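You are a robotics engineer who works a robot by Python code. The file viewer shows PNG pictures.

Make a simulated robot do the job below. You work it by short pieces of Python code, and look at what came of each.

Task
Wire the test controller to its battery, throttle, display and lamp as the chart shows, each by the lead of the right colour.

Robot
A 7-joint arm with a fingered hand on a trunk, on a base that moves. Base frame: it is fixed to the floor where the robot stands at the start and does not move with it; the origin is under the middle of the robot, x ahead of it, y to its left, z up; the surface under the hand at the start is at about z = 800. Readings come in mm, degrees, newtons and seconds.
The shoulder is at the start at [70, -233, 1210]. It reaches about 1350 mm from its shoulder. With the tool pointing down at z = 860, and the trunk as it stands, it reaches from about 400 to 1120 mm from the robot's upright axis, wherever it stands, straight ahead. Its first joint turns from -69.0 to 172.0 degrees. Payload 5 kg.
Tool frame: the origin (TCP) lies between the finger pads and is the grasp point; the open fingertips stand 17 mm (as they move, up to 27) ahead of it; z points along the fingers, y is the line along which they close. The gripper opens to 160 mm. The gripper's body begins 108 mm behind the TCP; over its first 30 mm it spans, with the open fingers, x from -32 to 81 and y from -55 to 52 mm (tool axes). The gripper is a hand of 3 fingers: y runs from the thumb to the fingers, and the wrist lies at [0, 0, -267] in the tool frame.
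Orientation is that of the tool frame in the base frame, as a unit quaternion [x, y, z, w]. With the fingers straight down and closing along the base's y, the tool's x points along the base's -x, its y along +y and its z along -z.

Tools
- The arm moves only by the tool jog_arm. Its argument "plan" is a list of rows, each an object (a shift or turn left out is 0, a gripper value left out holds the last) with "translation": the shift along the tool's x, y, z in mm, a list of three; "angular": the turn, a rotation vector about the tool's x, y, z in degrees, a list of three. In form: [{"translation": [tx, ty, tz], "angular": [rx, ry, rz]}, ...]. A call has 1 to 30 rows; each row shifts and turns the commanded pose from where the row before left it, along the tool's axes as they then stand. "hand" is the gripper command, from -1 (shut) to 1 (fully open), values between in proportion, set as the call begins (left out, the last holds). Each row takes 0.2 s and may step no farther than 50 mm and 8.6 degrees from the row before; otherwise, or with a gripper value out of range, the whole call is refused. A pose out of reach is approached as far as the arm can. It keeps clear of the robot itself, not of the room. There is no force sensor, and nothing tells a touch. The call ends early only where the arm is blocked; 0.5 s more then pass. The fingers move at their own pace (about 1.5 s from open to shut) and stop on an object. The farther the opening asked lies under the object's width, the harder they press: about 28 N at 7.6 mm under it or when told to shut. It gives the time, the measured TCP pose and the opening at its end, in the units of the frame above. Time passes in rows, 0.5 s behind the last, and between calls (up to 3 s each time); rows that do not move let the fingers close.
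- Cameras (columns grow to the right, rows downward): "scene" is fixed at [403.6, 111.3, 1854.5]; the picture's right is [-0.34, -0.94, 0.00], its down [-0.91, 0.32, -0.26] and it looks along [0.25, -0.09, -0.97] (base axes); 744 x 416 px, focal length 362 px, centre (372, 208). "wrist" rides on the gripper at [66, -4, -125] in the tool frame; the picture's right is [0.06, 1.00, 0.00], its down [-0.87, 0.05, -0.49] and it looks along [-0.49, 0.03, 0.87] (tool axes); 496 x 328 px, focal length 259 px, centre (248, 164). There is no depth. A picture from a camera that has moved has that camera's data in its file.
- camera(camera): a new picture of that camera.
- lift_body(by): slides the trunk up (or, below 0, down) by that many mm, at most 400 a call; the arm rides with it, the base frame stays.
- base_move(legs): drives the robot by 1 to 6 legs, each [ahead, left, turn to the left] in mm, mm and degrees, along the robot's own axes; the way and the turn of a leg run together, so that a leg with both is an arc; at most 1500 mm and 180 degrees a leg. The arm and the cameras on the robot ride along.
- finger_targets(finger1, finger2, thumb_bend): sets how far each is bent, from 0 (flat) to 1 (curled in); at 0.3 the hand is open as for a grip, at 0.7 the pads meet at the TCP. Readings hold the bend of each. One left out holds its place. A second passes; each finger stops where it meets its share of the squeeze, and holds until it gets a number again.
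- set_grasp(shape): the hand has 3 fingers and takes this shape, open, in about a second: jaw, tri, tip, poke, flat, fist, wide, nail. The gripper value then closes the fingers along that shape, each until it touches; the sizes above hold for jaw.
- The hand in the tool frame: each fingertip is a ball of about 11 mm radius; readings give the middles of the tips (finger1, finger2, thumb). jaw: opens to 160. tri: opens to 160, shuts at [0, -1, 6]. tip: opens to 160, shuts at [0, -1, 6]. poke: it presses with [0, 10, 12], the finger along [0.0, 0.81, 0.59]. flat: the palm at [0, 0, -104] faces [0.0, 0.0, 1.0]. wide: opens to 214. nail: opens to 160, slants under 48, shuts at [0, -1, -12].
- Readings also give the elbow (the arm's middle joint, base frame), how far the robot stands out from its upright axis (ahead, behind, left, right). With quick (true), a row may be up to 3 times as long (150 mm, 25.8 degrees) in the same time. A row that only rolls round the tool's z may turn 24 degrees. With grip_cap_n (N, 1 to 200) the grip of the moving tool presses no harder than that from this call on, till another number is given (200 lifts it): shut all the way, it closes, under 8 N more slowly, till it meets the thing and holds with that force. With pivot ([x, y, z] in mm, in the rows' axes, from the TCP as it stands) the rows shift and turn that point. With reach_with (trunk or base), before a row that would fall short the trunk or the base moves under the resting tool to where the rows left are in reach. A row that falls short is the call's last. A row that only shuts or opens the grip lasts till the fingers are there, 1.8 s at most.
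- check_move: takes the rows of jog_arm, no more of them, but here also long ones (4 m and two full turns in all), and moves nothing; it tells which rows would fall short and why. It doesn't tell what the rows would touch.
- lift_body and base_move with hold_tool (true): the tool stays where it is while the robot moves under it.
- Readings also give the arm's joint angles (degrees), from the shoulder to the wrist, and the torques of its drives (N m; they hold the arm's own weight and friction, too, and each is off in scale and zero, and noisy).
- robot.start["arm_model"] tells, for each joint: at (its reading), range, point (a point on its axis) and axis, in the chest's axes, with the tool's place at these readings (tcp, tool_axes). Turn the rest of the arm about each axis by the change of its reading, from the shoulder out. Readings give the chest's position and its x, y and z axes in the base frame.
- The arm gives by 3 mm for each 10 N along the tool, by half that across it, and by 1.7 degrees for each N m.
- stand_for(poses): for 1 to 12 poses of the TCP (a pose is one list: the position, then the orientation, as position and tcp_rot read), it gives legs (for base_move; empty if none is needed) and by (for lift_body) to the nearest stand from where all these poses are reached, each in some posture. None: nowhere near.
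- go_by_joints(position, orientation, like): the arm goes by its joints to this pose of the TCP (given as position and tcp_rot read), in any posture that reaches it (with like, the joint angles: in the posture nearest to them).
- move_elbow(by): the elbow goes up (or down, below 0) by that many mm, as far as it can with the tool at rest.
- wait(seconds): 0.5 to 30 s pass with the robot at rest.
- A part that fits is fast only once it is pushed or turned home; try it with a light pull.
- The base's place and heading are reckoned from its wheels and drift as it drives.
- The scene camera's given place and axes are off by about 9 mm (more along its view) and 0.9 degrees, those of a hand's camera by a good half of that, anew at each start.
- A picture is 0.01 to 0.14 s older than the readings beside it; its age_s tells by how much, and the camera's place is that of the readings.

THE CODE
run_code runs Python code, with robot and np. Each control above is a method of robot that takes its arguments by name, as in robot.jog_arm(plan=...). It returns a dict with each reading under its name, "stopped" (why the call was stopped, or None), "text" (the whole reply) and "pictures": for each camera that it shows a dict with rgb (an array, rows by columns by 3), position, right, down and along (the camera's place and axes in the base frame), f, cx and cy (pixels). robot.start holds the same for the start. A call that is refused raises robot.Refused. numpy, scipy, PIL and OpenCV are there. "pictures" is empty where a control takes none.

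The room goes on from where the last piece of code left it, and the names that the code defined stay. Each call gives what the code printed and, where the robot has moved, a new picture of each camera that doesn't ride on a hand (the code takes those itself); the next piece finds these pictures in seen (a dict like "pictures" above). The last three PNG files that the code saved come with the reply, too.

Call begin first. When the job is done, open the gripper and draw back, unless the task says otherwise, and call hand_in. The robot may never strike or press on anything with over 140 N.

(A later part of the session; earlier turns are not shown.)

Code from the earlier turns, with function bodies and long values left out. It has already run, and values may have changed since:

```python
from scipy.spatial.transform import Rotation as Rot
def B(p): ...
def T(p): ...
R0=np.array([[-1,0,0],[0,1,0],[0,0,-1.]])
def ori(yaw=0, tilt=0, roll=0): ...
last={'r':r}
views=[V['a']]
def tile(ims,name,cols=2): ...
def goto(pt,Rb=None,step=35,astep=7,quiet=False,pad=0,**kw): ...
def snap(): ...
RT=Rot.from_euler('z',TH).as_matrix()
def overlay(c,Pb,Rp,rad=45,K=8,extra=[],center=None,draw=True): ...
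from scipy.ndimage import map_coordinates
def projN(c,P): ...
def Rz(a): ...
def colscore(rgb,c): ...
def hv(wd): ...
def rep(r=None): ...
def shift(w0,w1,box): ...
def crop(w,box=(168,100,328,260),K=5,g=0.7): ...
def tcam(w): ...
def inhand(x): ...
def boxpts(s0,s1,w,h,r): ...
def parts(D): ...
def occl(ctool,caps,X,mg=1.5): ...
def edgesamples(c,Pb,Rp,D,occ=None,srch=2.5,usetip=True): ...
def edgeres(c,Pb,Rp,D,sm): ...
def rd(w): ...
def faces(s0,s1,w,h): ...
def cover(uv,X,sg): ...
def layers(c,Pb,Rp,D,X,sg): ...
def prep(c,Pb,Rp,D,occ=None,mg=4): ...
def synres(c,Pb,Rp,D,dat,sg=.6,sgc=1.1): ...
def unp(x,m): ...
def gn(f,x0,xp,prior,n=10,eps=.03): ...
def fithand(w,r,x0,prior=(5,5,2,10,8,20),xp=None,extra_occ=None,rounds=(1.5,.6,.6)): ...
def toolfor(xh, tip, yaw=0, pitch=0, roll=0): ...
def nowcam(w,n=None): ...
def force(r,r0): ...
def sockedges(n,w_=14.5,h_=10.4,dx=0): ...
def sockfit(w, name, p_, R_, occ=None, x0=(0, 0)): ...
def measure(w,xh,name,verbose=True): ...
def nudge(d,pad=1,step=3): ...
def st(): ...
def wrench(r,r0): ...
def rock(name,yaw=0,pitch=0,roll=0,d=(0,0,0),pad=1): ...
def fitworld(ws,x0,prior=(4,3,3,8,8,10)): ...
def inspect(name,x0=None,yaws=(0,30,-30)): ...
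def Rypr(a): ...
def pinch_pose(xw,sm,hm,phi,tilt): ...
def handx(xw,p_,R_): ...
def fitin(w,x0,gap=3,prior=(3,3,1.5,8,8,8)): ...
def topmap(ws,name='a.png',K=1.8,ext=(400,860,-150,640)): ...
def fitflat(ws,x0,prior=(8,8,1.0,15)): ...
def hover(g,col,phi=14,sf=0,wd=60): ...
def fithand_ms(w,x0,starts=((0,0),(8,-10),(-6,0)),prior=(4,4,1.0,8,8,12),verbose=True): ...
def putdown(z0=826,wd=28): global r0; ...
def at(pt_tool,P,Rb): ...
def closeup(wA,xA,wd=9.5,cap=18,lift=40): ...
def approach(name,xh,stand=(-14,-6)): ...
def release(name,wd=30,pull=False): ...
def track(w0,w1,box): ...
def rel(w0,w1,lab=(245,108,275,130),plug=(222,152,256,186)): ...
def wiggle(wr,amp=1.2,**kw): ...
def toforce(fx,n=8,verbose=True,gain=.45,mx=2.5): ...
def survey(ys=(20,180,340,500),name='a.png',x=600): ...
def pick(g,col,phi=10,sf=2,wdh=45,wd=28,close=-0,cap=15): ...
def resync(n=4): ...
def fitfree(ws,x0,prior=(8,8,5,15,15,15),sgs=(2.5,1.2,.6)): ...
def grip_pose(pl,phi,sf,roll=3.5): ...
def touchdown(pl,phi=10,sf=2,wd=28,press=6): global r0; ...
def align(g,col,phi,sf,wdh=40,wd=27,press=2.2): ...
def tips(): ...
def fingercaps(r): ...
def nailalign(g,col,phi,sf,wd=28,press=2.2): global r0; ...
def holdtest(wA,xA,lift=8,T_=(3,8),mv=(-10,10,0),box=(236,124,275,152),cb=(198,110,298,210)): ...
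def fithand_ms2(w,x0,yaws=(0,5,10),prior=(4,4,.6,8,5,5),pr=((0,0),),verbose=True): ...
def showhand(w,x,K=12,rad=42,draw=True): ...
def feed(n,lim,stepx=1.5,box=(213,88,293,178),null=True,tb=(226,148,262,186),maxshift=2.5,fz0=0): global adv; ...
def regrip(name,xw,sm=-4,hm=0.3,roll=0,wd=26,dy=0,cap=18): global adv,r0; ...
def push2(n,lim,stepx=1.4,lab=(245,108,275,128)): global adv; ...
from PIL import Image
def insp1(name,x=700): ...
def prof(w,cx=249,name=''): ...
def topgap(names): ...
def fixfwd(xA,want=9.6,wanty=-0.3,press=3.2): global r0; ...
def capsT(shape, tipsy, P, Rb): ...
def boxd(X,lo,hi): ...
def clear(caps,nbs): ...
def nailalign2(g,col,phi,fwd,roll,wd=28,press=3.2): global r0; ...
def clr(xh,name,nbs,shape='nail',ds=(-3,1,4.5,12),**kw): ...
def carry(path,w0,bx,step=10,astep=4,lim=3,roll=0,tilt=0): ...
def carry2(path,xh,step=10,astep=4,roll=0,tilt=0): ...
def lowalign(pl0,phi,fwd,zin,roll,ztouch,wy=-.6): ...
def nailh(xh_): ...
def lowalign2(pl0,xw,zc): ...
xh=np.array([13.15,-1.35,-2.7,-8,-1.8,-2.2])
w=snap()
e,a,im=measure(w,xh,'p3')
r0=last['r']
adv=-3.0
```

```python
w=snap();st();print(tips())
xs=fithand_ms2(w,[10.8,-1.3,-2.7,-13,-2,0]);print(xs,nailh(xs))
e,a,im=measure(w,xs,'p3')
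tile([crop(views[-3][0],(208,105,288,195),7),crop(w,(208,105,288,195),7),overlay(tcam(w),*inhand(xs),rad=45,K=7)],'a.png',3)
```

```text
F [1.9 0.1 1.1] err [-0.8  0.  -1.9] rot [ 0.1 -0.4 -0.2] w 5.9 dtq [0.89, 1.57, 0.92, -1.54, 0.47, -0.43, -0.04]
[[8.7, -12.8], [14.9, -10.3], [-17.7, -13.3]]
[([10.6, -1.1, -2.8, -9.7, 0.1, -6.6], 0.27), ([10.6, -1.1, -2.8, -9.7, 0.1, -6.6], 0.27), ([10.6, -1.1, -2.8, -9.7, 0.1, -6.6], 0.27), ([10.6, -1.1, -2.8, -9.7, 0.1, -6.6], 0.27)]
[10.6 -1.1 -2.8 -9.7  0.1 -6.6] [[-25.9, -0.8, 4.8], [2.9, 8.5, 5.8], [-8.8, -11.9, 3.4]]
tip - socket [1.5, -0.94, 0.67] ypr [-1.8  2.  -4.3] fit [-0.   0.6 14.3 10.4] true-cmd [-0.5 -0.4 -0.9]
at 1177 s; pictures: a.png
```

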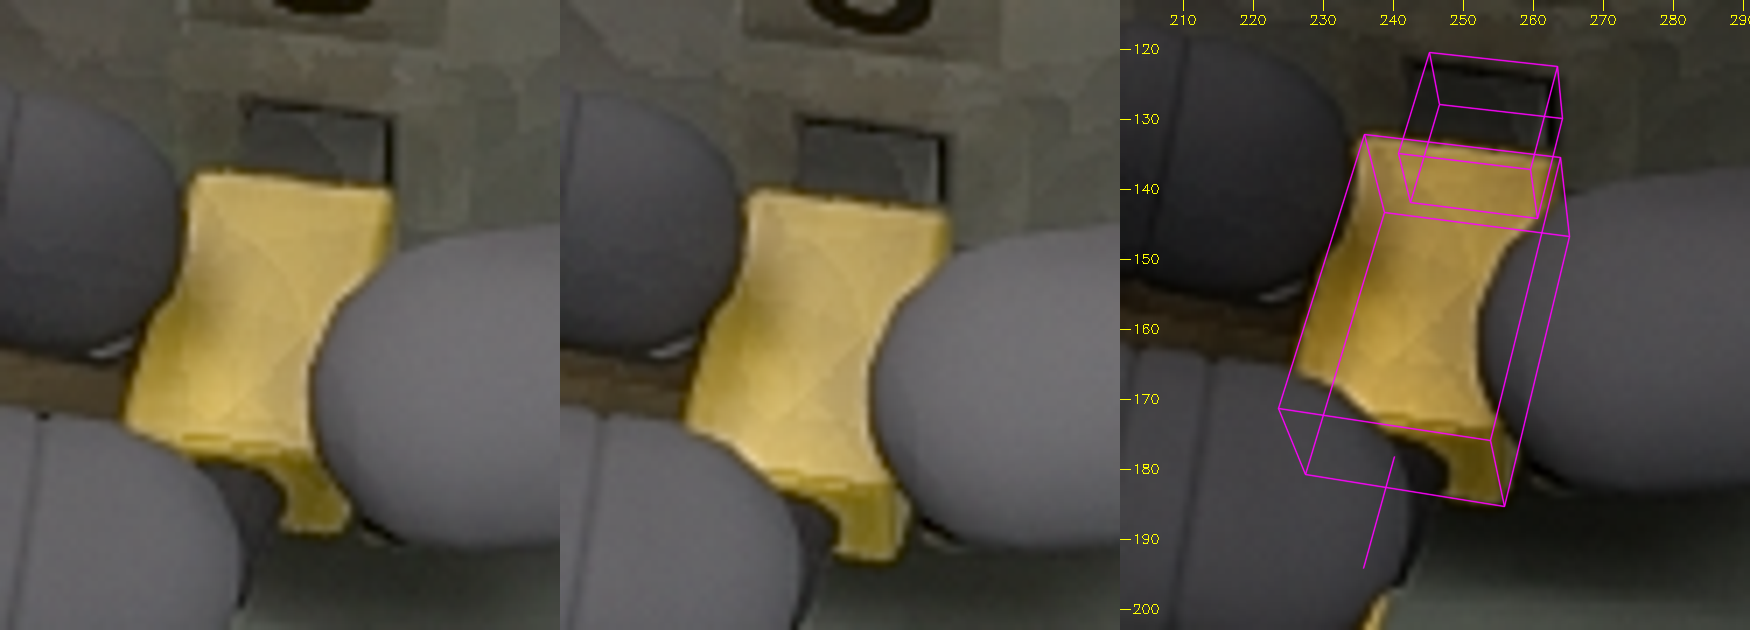

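```python
wq=w;ims=[crop(wq,(208,105,288,195),6)]
for cap in (10,13):
    last['r']=robot.jog_arm(plan=[{}]*3,hand=-1,grip_cap_n=cap);w=snap();st()
    sh=track(wq,w,(230,126,266,150));sh2=track(wq,w,(236,165,258,188));print(cap,sh,sh2,tips());ims.append(crop(w,(208,105,288,195),6))
    if max(np.abs(sh).max(),np.abs(sh2).max())>1.6: break
tile(ims,'a.png',3)
```

```text
F [1.4 0.5 2.2] err [-0.8 -0.4 -1.6] rot [ 0.1 -0.5 -0.1] w 4.1 dtq [1.3, 1.63, 1.16, -1.46, 0.51, -0.24, -0.02]
10 [-0.8  0.4] [-0.9 -0.5] [[6.6, -14.1], [14.9, -10.3], [-16.9, -13.2]]
F [1.5 1.  0.9] err [-0.5 -0.5 -0.9] rot [-0.  -0.5 -0.2] w 2.4 dtq [1.54, 0.96, 1.15, -0.55, 0.62, -0.22, -0.02]
13 [-1.2  0.6] [-3.6 -7.4] [[4.6, -15.3], [16.2, -10.3], [-15.8, -13.0]]
at 1178 s; pictures: scene, a.png
```

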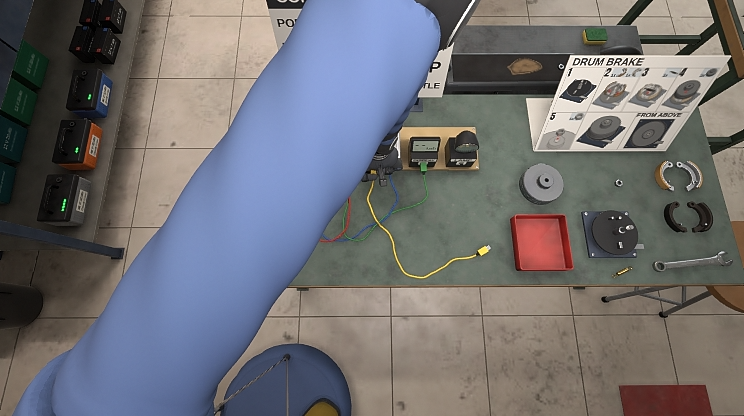

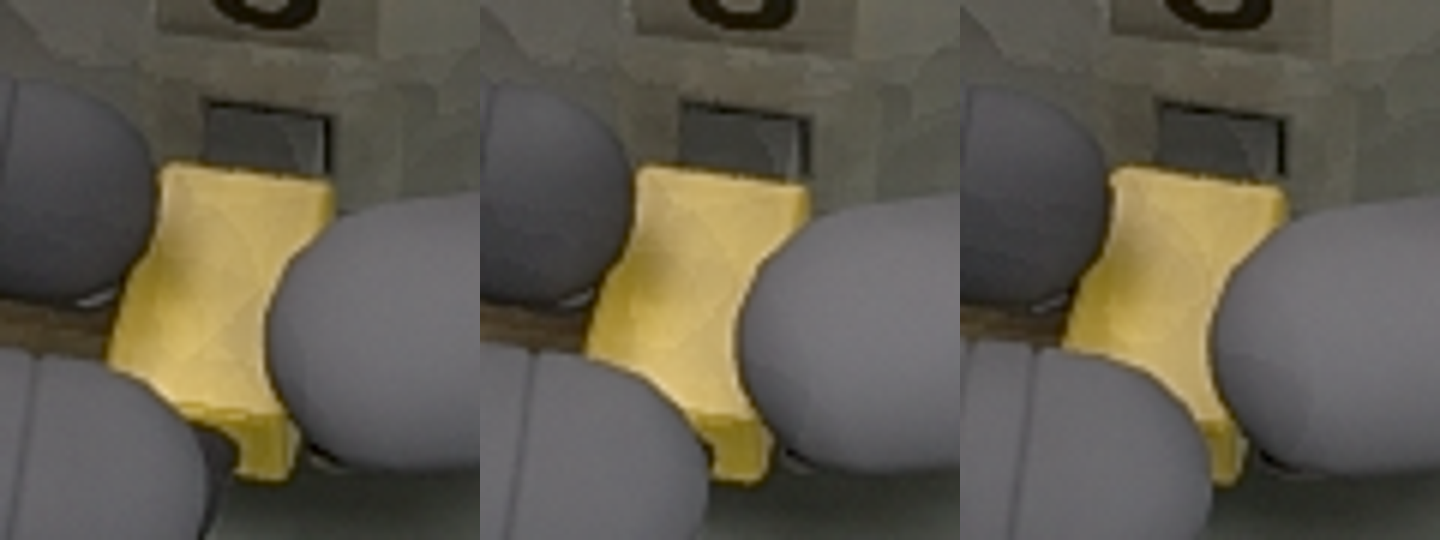

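```python
def feed3(n,lim,stepx=1.0,maxshift=1.5,pb=(232,126,268,142),lab=(238,85,275,108),box=(208,100,288,195)):
    global adv
    ims=[];w0=snap()
    for i in range(n):
        nudge([stepx,0,0]);adv+=stepx;F=force(last['r'],r0);w=snap();sh=track(w0,w,pb)
        print(round(adv,1),'F',F,'j7',round(last['r']['joint torques'][6]-r0['joint torques'][6],2),'plug',sh,'label',track(w0,w,lab),tips());ims.append(crop(w,box,4))
        if F[0]>lim or np.abs(sh).max()>maxshift: break
    tile(ims,'a.png',4)
feed3(7,6.5)
```

```text
5.5 F [2.7 0.5 1. ] j7 -0.09 plug [0.1 1.4] label [1.  2.4] [[4.6, -15.3], [16.8, -9.2], [-15.8, -13.0]]
6.5 F [2.5 0.3 1.3] j7 -0.07 plug [0.  1.8] label [0.5 4.5] [[4.6, -15.3], [16.8, -9.2], [-15.8, -13.0]]
at 1179 s; pictures: scene, a.png
```

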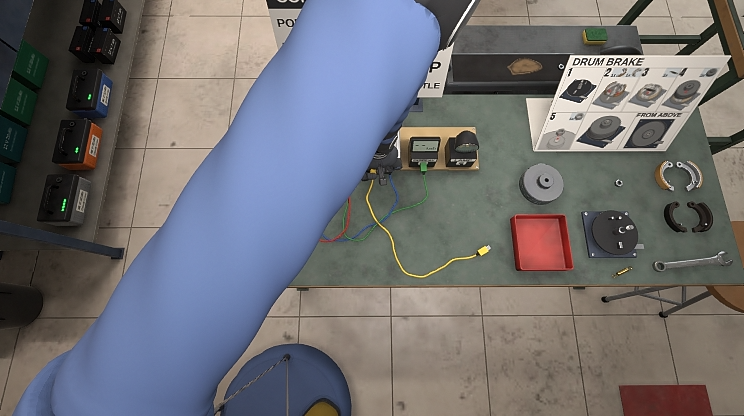

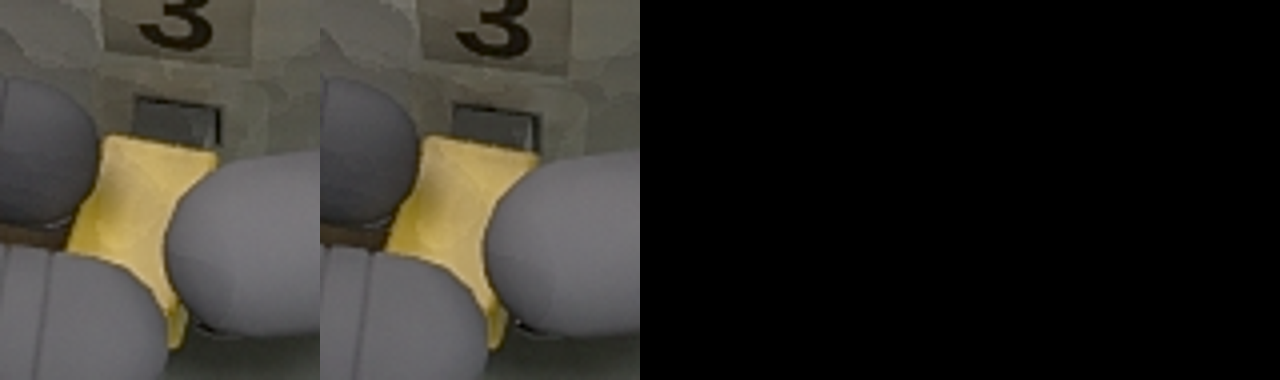

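```python
feed3(5,6.5,maxshift=1.8,pb=(232,128,268,143),lab=(238,90,275,113))
w=snap();xs=fithand_ms2(w,[9,-.5,-2.8,-16,0,-2]);print(xs,nailh(xs));e,a,im=measure(w,xs,'p3')
tile([crop(w,(208,105,288,195),7),overlay(tcam(w),*inhand(xs),rad=45,K=7)],'b.png',2)
```

```text
7.5 F [2.8 0.3 2.5] j7 -0.04 plug [-0.1 -0.2] label [-0.2 -0.2] [[4.6, -15.3], [16.8, -9.2], [-15.8, -13.0]]
8.5 F [3.  0.3 1.9] j7 0.01 plug [-0.1 -0.2] label [-0.2 -0.1] [[4.6, -15.3], [16.8, -9.2], [-15.8, -13.0]]
9.5 F [2.1 0.4 0.9] j7 -0.03 plug [-0.2  1.8] label [-1.2  3. ] [[4.6, -15.3], [16.8, -9.2], [-14.5, -11.5]]
10.5 F [ 3.3 -0.2  0.9] j7 -0.02 plug [-0.2  1.8] label [-1.2  2.9] [[4.6, -15.3], [16.0, -9.9], [-14.5, -11.5]]
11.5 F [2.3 0.1 1.3] j7 -0.06 plug [-0.1  4.9] label [-2.2  5.9] [[4.6, -15.3], [16.0, -9.9], [-14.5, -11.5]]
[([5.7, 0.0, -2.3, -16.0, 14.2, -11.7], 0.374), ([6.2, 1.3, -2.7, -15.3, 13.5, -9.8], 0.375), ([5.6, -0.4, -2.3, -14.8, 13.9, -11.5], 0.375), ([5.9, 0.4, -2.4, -17.3, 14.1, -11.2], 0.376)]
[  5.7   0.   -2.3 -16.   14.2 -11.7] [[-19.0, -4.7, 8.5], [7.7, 8.9, 4.4], [-1.4, -12.8, 2.2]]
tip - socket [2.83, -3.16, 8.1] ypr [-8.8 15.9 -9.1] fit [-0.1 -0.3 14.5 10.4] true-cmd [ 0.  -0.2  0.2]
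at 1182 s; pictures: scene, a.png, b.png
```

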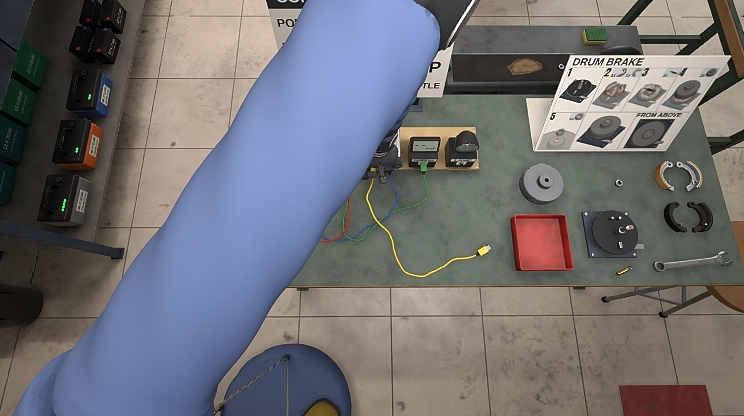

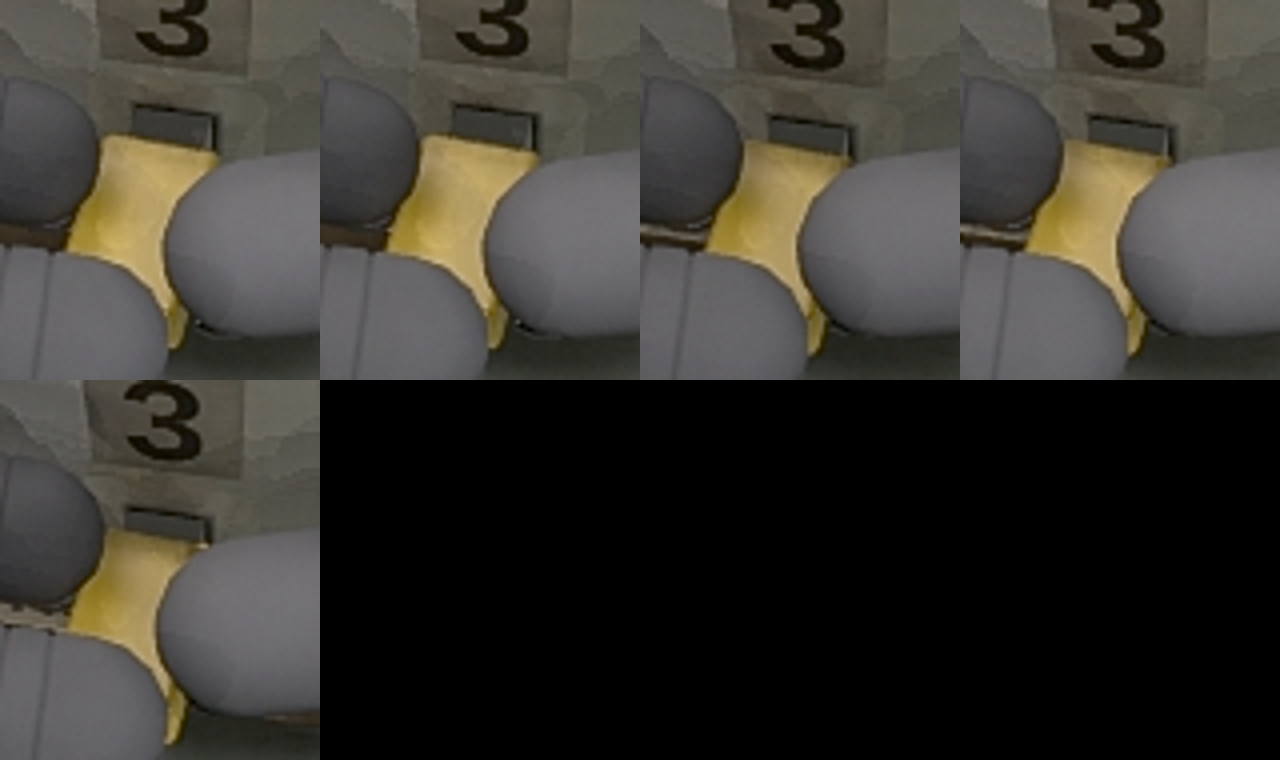

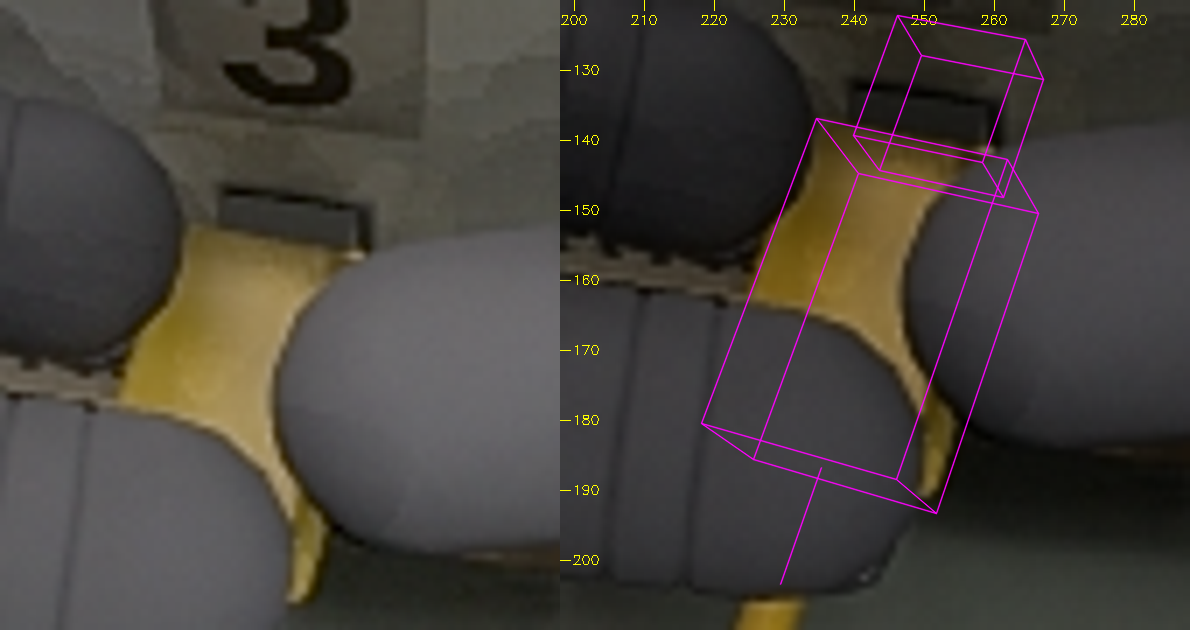

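```python
wq=snap()
last['r']=robot.jog_arm(plan=[{}]*3,hand=-1,grip_cap_n=18);w=snap();st();print(track(wq,w,(232,132,262,150)),tips())
ims=[crop(wq,(208,105,288,200),6),crop(w,(208,105,288,200),6)]
for i in range(2):
    nudge([1,0,0]);adv+=1;w=snap();F=force(last['r'],r0);print(adv,F,round(last['r']['joint torques'][6]-r0['joint torques'][6],2),track(wq,w,(238,95,275,120)),tips());ims.append(crop(w,(208,105,288,200),6))
    if F[0]>5.5: break
tile(ims,'a.png',4)
```

```text
F [1.2 0.7 1.1] err [-1.8 -0.7  0.5] rot [ 0.1 -0.5 -0.2] w 0.0 dtq [1.18, 0.63, 1.04, -1.32, 0.49, -0.12, -0.02]
[-0.5  0.1] [[1.0, -16.0], [15.4, -8.4], [-14.3, -12.0]]
12.5 [ 1.1  0.4 -0.2] -0.01 [-0.5  0.2] [[1.0, -16.0], [15.4, -8.4], [-14.3, -12.0]]
13.5 [4.9 1.3 1. ] -0.03 [-0.6  0.4] [[1.0, -16.0], [15.4, -8.4], [-14.3, -12.0]]
at 1184 s; pictures: scene, a.png
```

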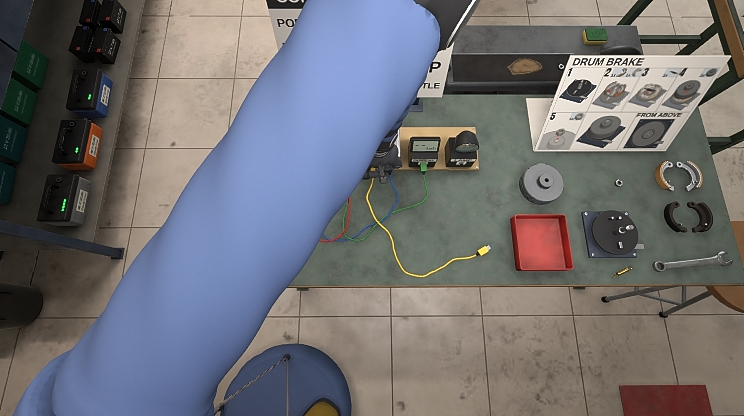

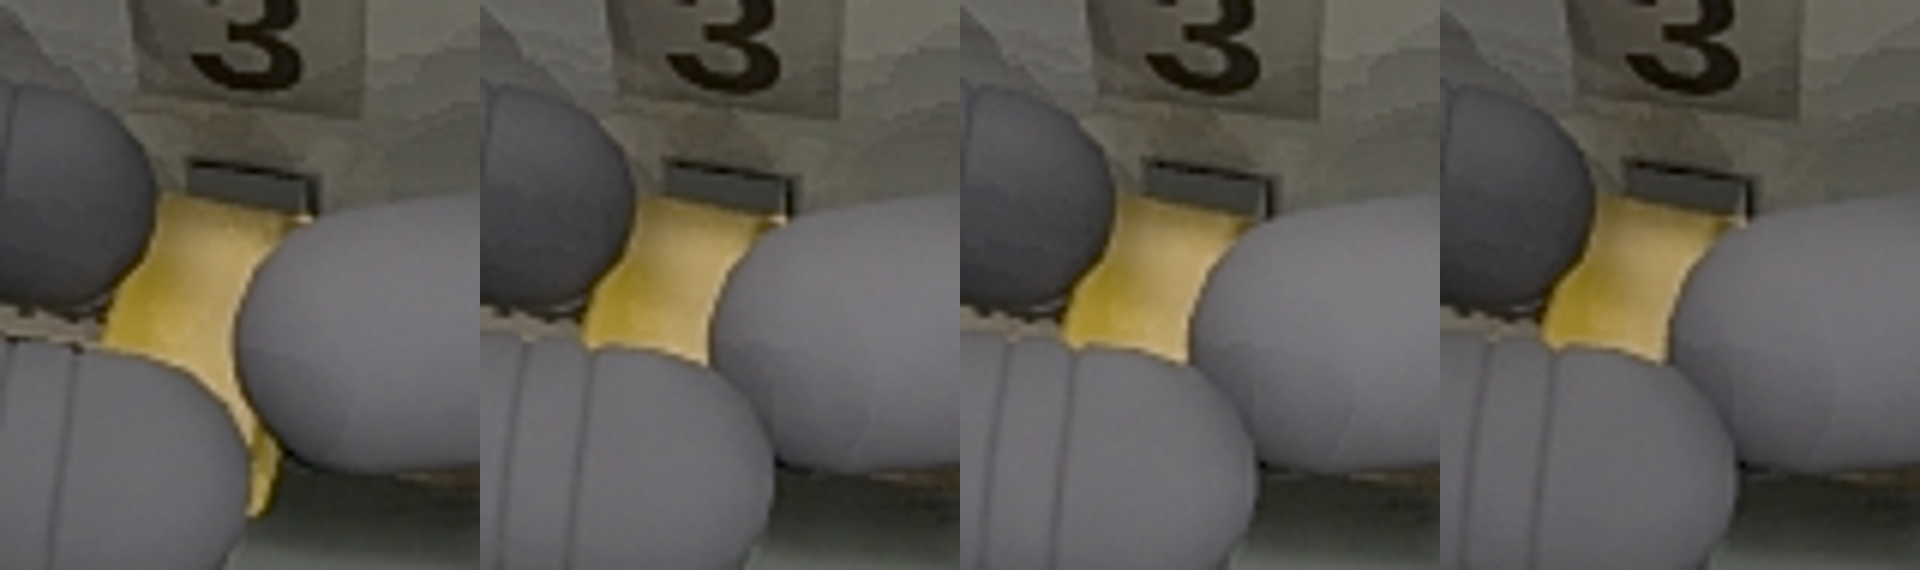

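```python
nudge([-1.5,0,0]);st()
last['r']=robot.jog_arm(plan=[{}]*4,hand=hv(20));w1=snap();st();print(tips())
nudge([-1,0,10],step=3,pad=1);w2=snap()
nudge([-10,0,22],step=8);w3=snap()
tile([crop(w_,(198,105,298,225),5) for w_ in (w1,w2,w3)],'b.png',3)
goto([690,224,895],ori(0,0),step=12,astep=4,quiet=True)
last['r']=robot.set_grasp(shape='jaw')
xw=inspect('p3',[749,224.5,848,0,3,0])
```

```text
F [ 1.8  0.8 -0.2] err [-2.3 -0.7  0.6] rot [ 0.1 -0.5 -0.2] w 0.0 dtq [0.91, 0.42, 1.44, -1.06, 0.6, -0.29, 0.0]
F [-0.3  0.4  0.8] err [-0.3 -0.7  1.5] rot [ 0.1 -0.5 -0.1] w 19.9 dtq [0.27, -0.23, 0.61, -0.41, 0.06, 0.16, -0.02]
[[19.9, -12.4], [21.2, -11.3], [-22.1, -12.9]]
p3 [750.8 226.3 850.2  -3.5   2.6  -1. ] gap 6.6
at 1198 s; pictures: scene, b.png, a.png
```

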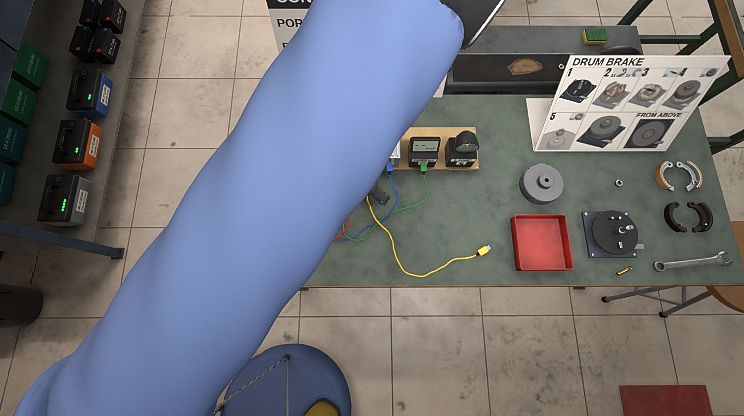

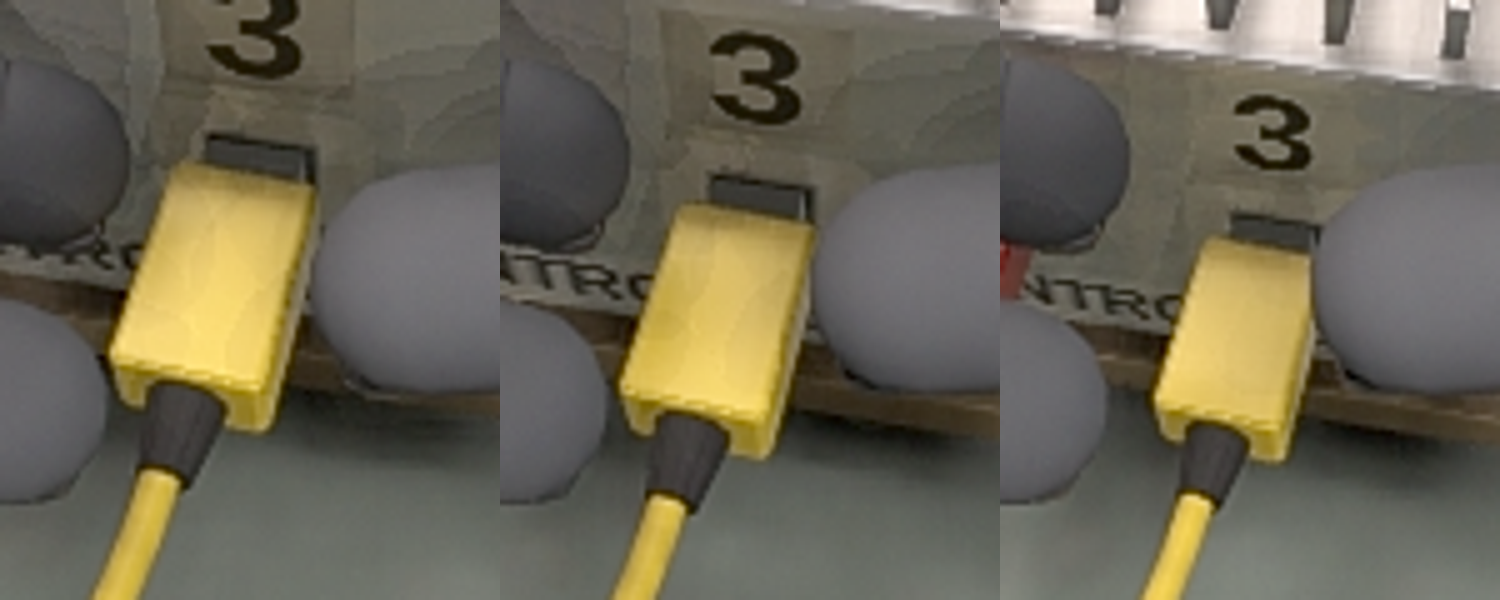

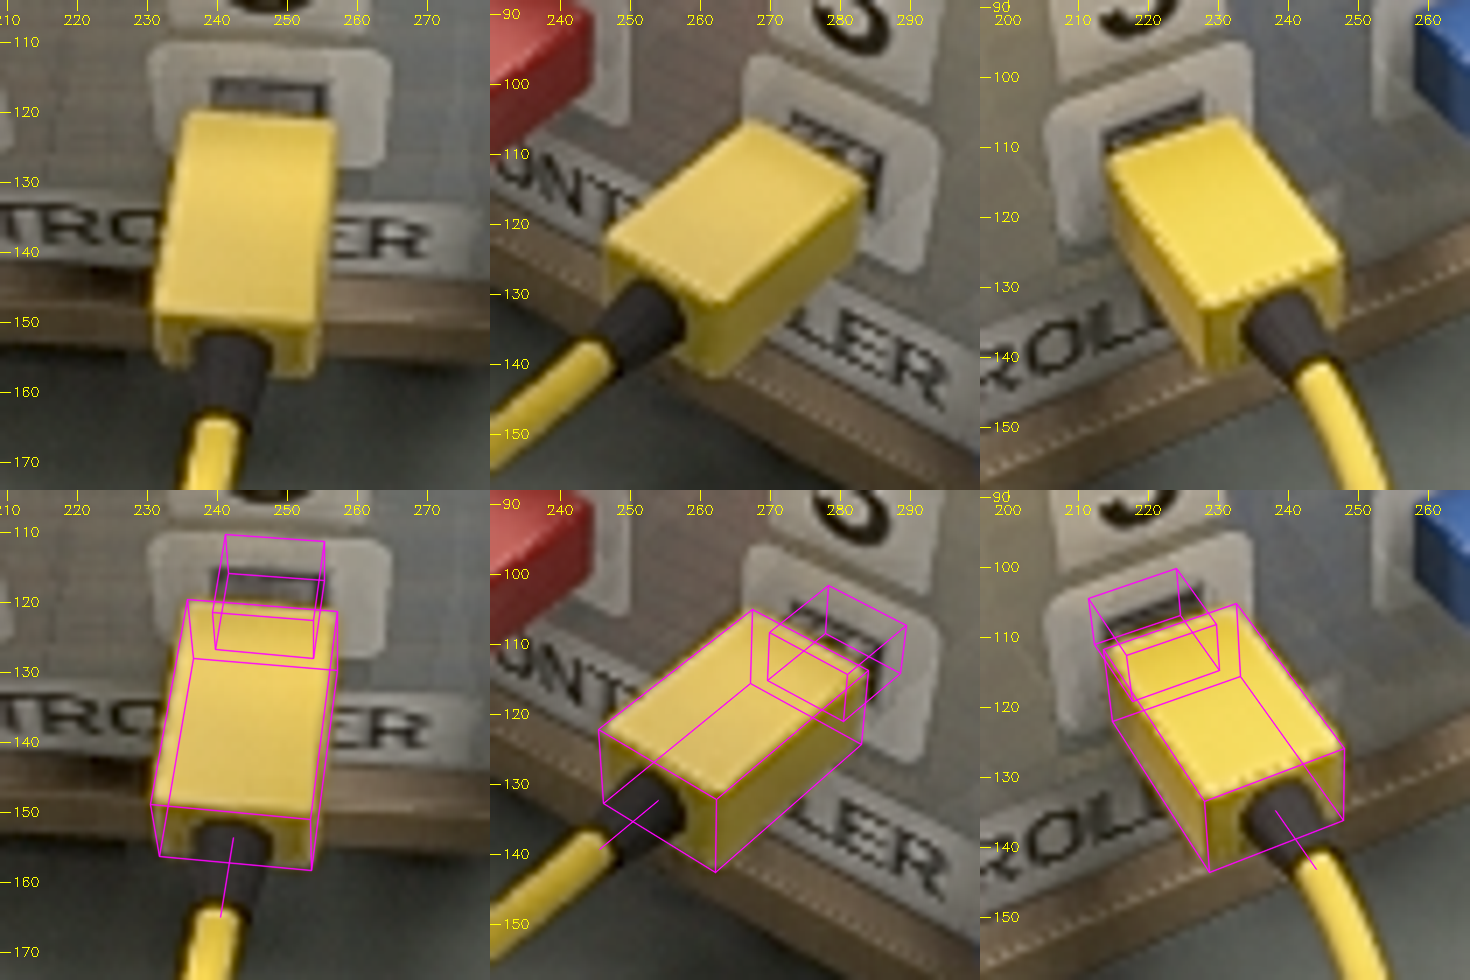

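```python
import itertools
def minclear(c_):
    return min(c_['p2']['body'][0],c_['p2']['boot'][0]),min(c_['p4']['body'][0],c_['p4']['boot'][0]),min(c_['p2']['cable'][0],c_['p4']['cable'][0]),c_['face'][0]
res=[]
for sm,hm,roll,phi,tilt in itertools.product((-7,-9,-11),(1,2.5,4),(0,-3,-6,-9),(16,22,28),(10,20,30)):
    out=[]
    for gap,tp in ((6.3,[[15,21,6],[-15,21,6],[0,-22,5]]),(0,[[15,8,6],[-15,17.3,6],[0,-17.3,5]])):
        P_,Rb_=pinch_pose([757.4-gap,224.5,849.1,0,0,-roll],sm,hm,phi,tilt)
        caps=capsT('jaw',tp,P_,Rb_);c_=clear(caps,['p2','p4'])
        # face: only below the controller's top
        fx=min(771.2-(X[0]+rad) for a,b,rad in caps[:5]+caps[6:] for X in a+np.linspace(0,1,12)[:,None]*(b-a) if X[2]<884)
        out.append((*minclear(c_)[:3],fx))
    out=np.array(out);res.append((min(out[:,:2].min(),out[:,3].min()),(sm,hm,-roll,phi,tilt),out.round(1).tolist()))
res.sort(key=lambda a:-a[0])
for hm in (1,2.5,4):
    for r_ in [r_ for r_ in res if r_[1][1]==hm][:4]: print(r_)
```

```text
(np.float64(-0.4), (-11, 1, 9, 16, 30), [[0.3, -0.4, -1.4, 18.7], [-0.2, -0.3, 7.0, 11.6]])
(np.float64(-0.7), (-11, 1, 3, 28, 30), [[1.8, -0.7, -1.9, 16.1], [-0.1, 2.2, 0.6, 11.8]])
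(np.float64(-0.9), (-11, 1, 0, 28, 20), [[1.3, -0.1, -1.3, 15.8], [-0.9, 3.4, 1.0, 11.6]])
(np.float64(-1.1), (-11, 1, 3, 28, 20), [[2.4, -1.1, 0.9, 15.8], [-0.4, 2.3, 2.9, 11.6]])
(np.float64(-0.2), (-11, 2.5, 3, 28, 30), [[2.5, -0.2, -0.6, 16.1], [0.1, 2.8, 1.8, 11.8]])
(np.float64(-0.4), (-11, 2.5, 9, 16, 30), [[1.1, -0.4, -0.7, 18.7], [1.0, 0.1, 7.9, 11.6]])
(np.float64(-0.6), (-11, 2.5, 0, 28, 30), [[1.4, 0.8, -2.7, 16.1], [-0.6, 3.9, -0.1, 11.8]])
(np.float64(-0.6), (-11, 2.5, 3, 28, 20), [[3.2, -0.6, 2.3, 15.8], [0.1, 2.9, 4.2, 11.6]])
(np.float64(0.3), (-11, 4, 3, 28, 30), [[3.2, 0.3, 0.8, 16.1], [0.5, 3.4, 3.0, 11.8]])
(np.float64(0.3), (-11, 4, 6, 16, 30), [[0.8, 0.3, -0.8, 18.7], [0.6, 1.6, 8.1, 11.6]])
(np.float64(-0.0), (-11, 4, 3, 28, 20), [[3.4, -0.0, 3.7, 15.8], [0.7, 3.4, 5.5, 11.6]])
(np.float64(-0.2), (-11, 4, 0, 28, 10), [[2.8, 0.8, 4.1, 12.7], [-0.2, 4.5, 5.7, 8.5]])
at 1198 s; pictures: none, as the robot has not moved
```

```python
goto([670,224,900],ori(25,0),step=12,astep=5,hand=hv(20),pad=3,grip_cap_n=25)
for b in ((.58,.66,.66),(.58,.675,.675),(.58,.69,.69),(.55,.66,.66)):
    last['r']=robot.finger_targets(finger1=b[0],finger2=b[1],thumb_bend=b[2]);print(b,last['r']['bend'],last['r']['fingertips'],last['r']['shape'])
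w=snap();Image.fromarray(np.ascontiguousarray(np.rot90(w['rgb'],2))).resize((992,656),Image.LANCZOS).save('b.png')
```

```text
T [669.  222.2 899.2] yaw,roll,tilt [24.7  0.1  0.1] w 20.4 q [-0.2, 115.0, -83.7, 112.1, -5.4, 2.6, 32.9] stop None
(0.58, 0.66, 0.66) [0.57, 0.66, 0.66] [[15.0, 36.9, 7.5], [-14.9, 19.6, 6.5], [-0.3, -20.2, 4.9]] fingers
(0.58, 0.675, 0.675) [0.57, 0.67, 0.67] [[15.0, 36.9, 7.5], [-14.6, 17.0, 5.6], [0.2, -18.4, 5.2]] fingers
(0.58, 0.69, 0.69) [0.57, 0.69, 0.69] [[15.0, 36.9, 7.5], [-14.4, 12.7, 6.0], [0.5, -13.4, 5.2]] fingers
(0.55, 0.66, 0.66) [0.55, 0.66, 0.66] [[15.1, 39.8, 7.2], [-14.9, 17.9, 6.7], [-0.1, -20.1, 5.5]] fingers
at 1205 s; pictures: scene, b.png
```

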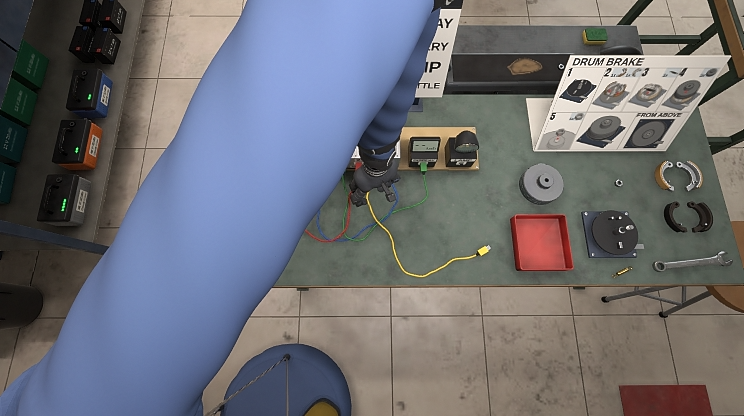

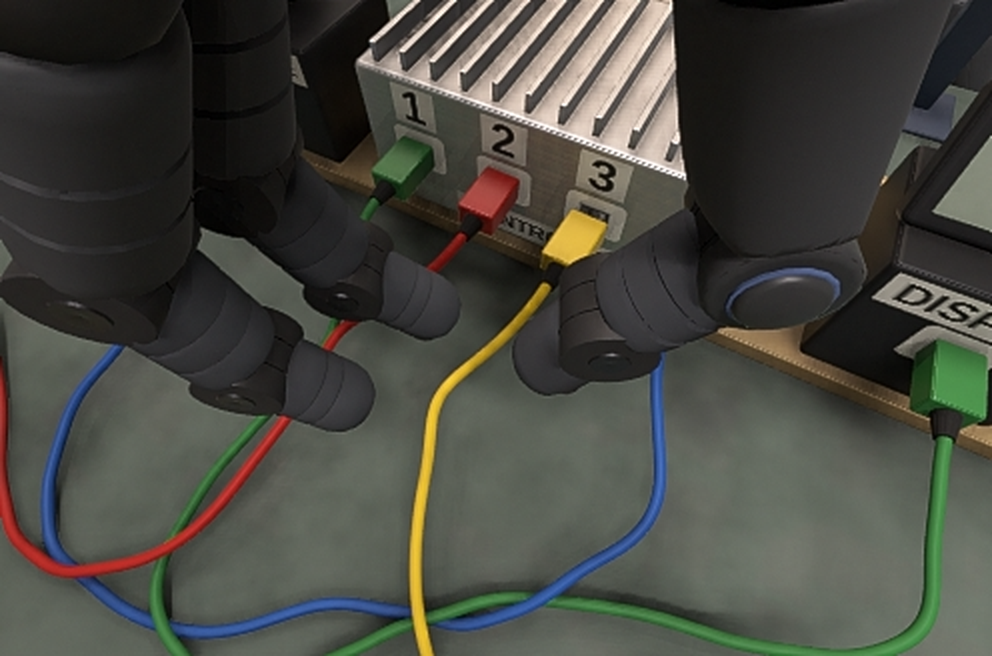

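```python
from scipy.ndimage import distance_transform_edt as edt
vs=[v[0] for v in views[-4:]];cs=[nowcam(v)[0] for v in vs]
def cablepath(col,y0,z0,xs):
    D=[];
    for v in vs:
        m=colscore(v['rgb'],col)>(.8 if col=='y' else .5);D.append(edt(~m)-edt(m))
    out=[];y_,z_=y0,z0
    for x_ in xs:
        Y,Z=np.meshgrid(y_+np.arange(-6,6.1,.5),z_+np.arange(-6,3.1,.5));X=np.c_[np.full(Y.size,x_),Y.ravel(),Z.ravel()];Xb=X@RT.T if False else np.array([B(q_) for q_ in X])
        cost=sum(np.minimum(map_coordinates(D_,projN(c,Xb)[:,::-1].T-.5,order=1,mode='nearest'),3) for D_,c in zip(D,cs))+.01*((X[:,1]-y_)**2+(X[:,2]-z_)**2)
        k=cost.argmin();y_,z_=X[k,1:];out.append([x_,y_,z_])
    return np.array(out)
cy=cablepath('y',228,848.5,np.arange(724,660,-6));cr=cablepath('r',272,849,np.arange(730,660,-6));cb=cablepath('b',178.5,849,np.arange(730,680,-6))
print(cy.tolist());print(cr.tolist());print(cb.tolist())
def pushpose(xc,yc,zc,phi,tilt,roll,tp):
    Rt=Rot.from_euler('x',roll,degrees=True).as_matrix()@Rot.from_euler('y',-tilt,degrees=True).as_matrix()@Rz(phi)@R0
    mid=(np.array(tp[1])+np.array(tp[2]))/2
    return np.array([xc,yc,zc])-Rt@mid,RT@Rt
def segd(caps,path):
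    Pp=np.concatenate([path[i]+np.linspace(0,1,6)[:,None]*(path[i+1]-path[i]) for i in range(len(path)-1)]);o=[]
    for a,b,rad in caps[:5]:
        X=a+np.linspace(0,1,15)[:,None]*(b-a);o.append(np.linalg.norm(X[:,None]-Pp[None],axis=2).min()-rad-2.4)
    return np.round(o,1).tolist()
for tilt in (0,8):
  for f1 in (40,50,60):
    for xc,tp in ((709,[[15,f1,7],[-15,19,6.5],[0,-20,5]]),(727.3,[[15,f1,7],[-15,13.5,6],[0,-14.2,5]]),(733.6,[[15,f1,7],[-15,13.5,6],[0,-14.2,5]])):
        xc=xc if xc>720 else 722
        P_,Rb_=pushpose(xc,226.5,849,27,tilt,0,tp);caps=capsT('jaw',tp,P_,Rb_);c_=clear(caps,['p2','p4'])
        fx=min(771.2-(X[0]+rad) for a,b,rad in caps[:5]+caps[6:] for X in a+np.linspace(0,1,12)[:,None]*(b-a) if X[2]<897)
        print(tilt,f1,xc,minclear(c_)[:2],round(fx,1),'yel f1',segd(caps,cy)[0],'red',min(segd(caps,cr)),'blue',min(segd(caps,cb)))
```

```text
[[724.0, 228.5, 847.5], [718.0, 229.5, 846.0], [712.0, 231.0, 844.5], [706.0, 232.5, 843.0], [700.0, 234.5, 841.5], [694.0, 237.0, 840.0], [688.0, 239.5, 838.5], [682.0, 242.5, 836.5], [676.0, 244.5, 835.5], [670.0, 246.0, 833.5], [664.0, 245.0, 832.5]]
[[730.0, 271.5, 850.0], [724.0, 272.5, 849.0], [718.0, 274.0, 848.0], [712.0, 275.0, 849.0], [706.0, 278.5, 845.0], [700.0, 281.5, 844.0], [694.0, 284.5, 843.0], [688.0, 287.0, 844.5], [682.0, 293.0, 840.0], [676.0, 296.0, 838.5], [670.0, 297.5, 837.5], [664.0, 298.0, 835.5]]
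[[730.0, 177.5, 849.0], [724.0, 176.5, 848.5], [718.0, 174.5, 847.0], [712.0, 173.0, 846.5], [706.0, 170.5, 844.5], [700.0, 167.5, 842.5], [694.0, 164.5, 841.5], [688.0, 161.5, 839.5], [682.0, 158.5, 838.0]]
0 40 722 (11.5, 9.8) 21.7 yel f1 2.4 red 3.8 blue 11.9
0 40 727.3 (9.1, 11.1) 18.9 yel f1 2.7 red 5.8 blue 16.2
0 40 733.6 (5.6, 8.2) 12.6 yel f1 3.9 red 4.4 blue 16.7
0 50 722 (11.5, 9.8) 21.7 yel f1 8.2 red 3.8 blue 11.9
0 50 727.3 (9.1, 11.1) 18.9 yel f1 8.8 red 5.8 blue 16.2
0 50 733.6 (5.6, 8.2) 12.6 yel f1 10.2 red 4.4 blue 16.7
0 60 722 (11.5, 9.8) 21.7 yel f1 15.4 red 3.8 blue 11.9
0 60 727.3 (9.1, 11.1) 18.9 yel f1 15.5 red 4.7 blue 16.2
0 60 733.6 (5.6, 8.2) 12.6 yel f1 16.8 red 1.7 blue 16.7
8 40 722 (11.9, 11.5) 28.2 yel f1 -1.2 red 2.7 blue 12.4
8 40 727.3 (9.6, 12.5) 25.4 yel f1 -0.1 red 5.4 blue 16.3
8 40 733.6 (5.8, 9.1) 19.1 yel f1 1.9 red 3.8 blue 16.5
8 50 722 (11.9, 11.5) 28.2 yel f1 5.2 red 2.7 blue 12.4
8 50 727.3 (9.6, 12.5) 25.4 yel f1 6.3 red 5.4 blue 16.3
8 50 733.6 (5.8, 9.1) 19.1 yel f1 8.2 red 2.2 blue 16.5
8 60 722 (11.9, 11.5) 28.2 yel f1 12.7 red 2.7 blue 12.4
8 60 727.3 (9.6, 12.5) 25.4 yel f1 13.3 red 2.5 blue 16.3
8 60 733.6 (5.8, 9.1) 19.1 yel f1 14.9 red -1.9 blue 16.5
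at 1205 s; pictures: none, as the robot has not moved
```

```python
last['r']=robot.finger_targets(finger1=.53,finger2=.66,thumb_bend=.66);tp=last['r']['fingertips'];print(tp)
tpc=[[15,45,7],[-15,13.5,6],[0,-14.2,5]]
Pp,Rp=pushpose(722,228,848.3,27,3,0,tpc)
goto(Pp+[-6,0,32],Rp,step=10,astep=4,pad=1,quiet=True);goto(Pp+[0,0,26],Rp,step=6,pad=2,quiet=True);resync(3)
goto(Pp+[0,0,14],Rp,step=4,pad=1,quiet=True);r0=last['r'];ims=[crop(snap(),(188,110,308,240),4)]
for i in range(4):
    nudge([0,0,-3.5]);F=force(last['r'],r0);print('down',F);ims.append(crop(snap(),(188,110,308,240),4))
    if abs(F[1])>2 or F[2]<-4: break
tile(ims,'a.png',3)
w=views[-1][0];c,p_,R_=nowcam(w)
print([T(p_+R_@np.array(q_)).round(1).tolist() for q_ in last['r']['fingertips']])
xs=fithand_ms2(w,handx(xw,p_,R_),yaws=(0,),prior=(3,3,1,3,2,2));Pt,Rt=inhand(xs);print('balls in plug frame',[(Rt.T@(np.array(q_)-Pt)).round(1).tolist() for q_ in last['r']['fingertips']])
tile([overlay(tcam(w),*inhand(xs),rad=50,K=6)],'b.png',1)
```

```text
[[14.3, 44.5, 6.7], [-14.9, 17.9, 6.7], [-0.1, -20.1, 5.5]]
resync [ 0.   0.6 -0.3] [ 0.2 -0.2 -0.1]
down [ 0.1  0.1 -1.1]
down [-0.2  0.3 -0.2]
down [-0.2  0.3 -0.5]
down [-0.   0.2 -2.3]
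[[682.1, 257.8, 845.1], [720.1, 247.3, 847.2], [724.1, 206.7, 848.5]]
[([34.4, -15.7, -7.4, -30.5, -0.2, -2.6], 0.358), ([34.4, -15.7, -7.4, -30.5, -0.2, -2.6], 0.358)]
balls in plug frame [[-72.5, 27.2, 1.7], [-33.9, 19.1, 1.4], [-27.4, -21.2, 0.8]]
at 1215 s; pictures: scene, a.png, b.png
```

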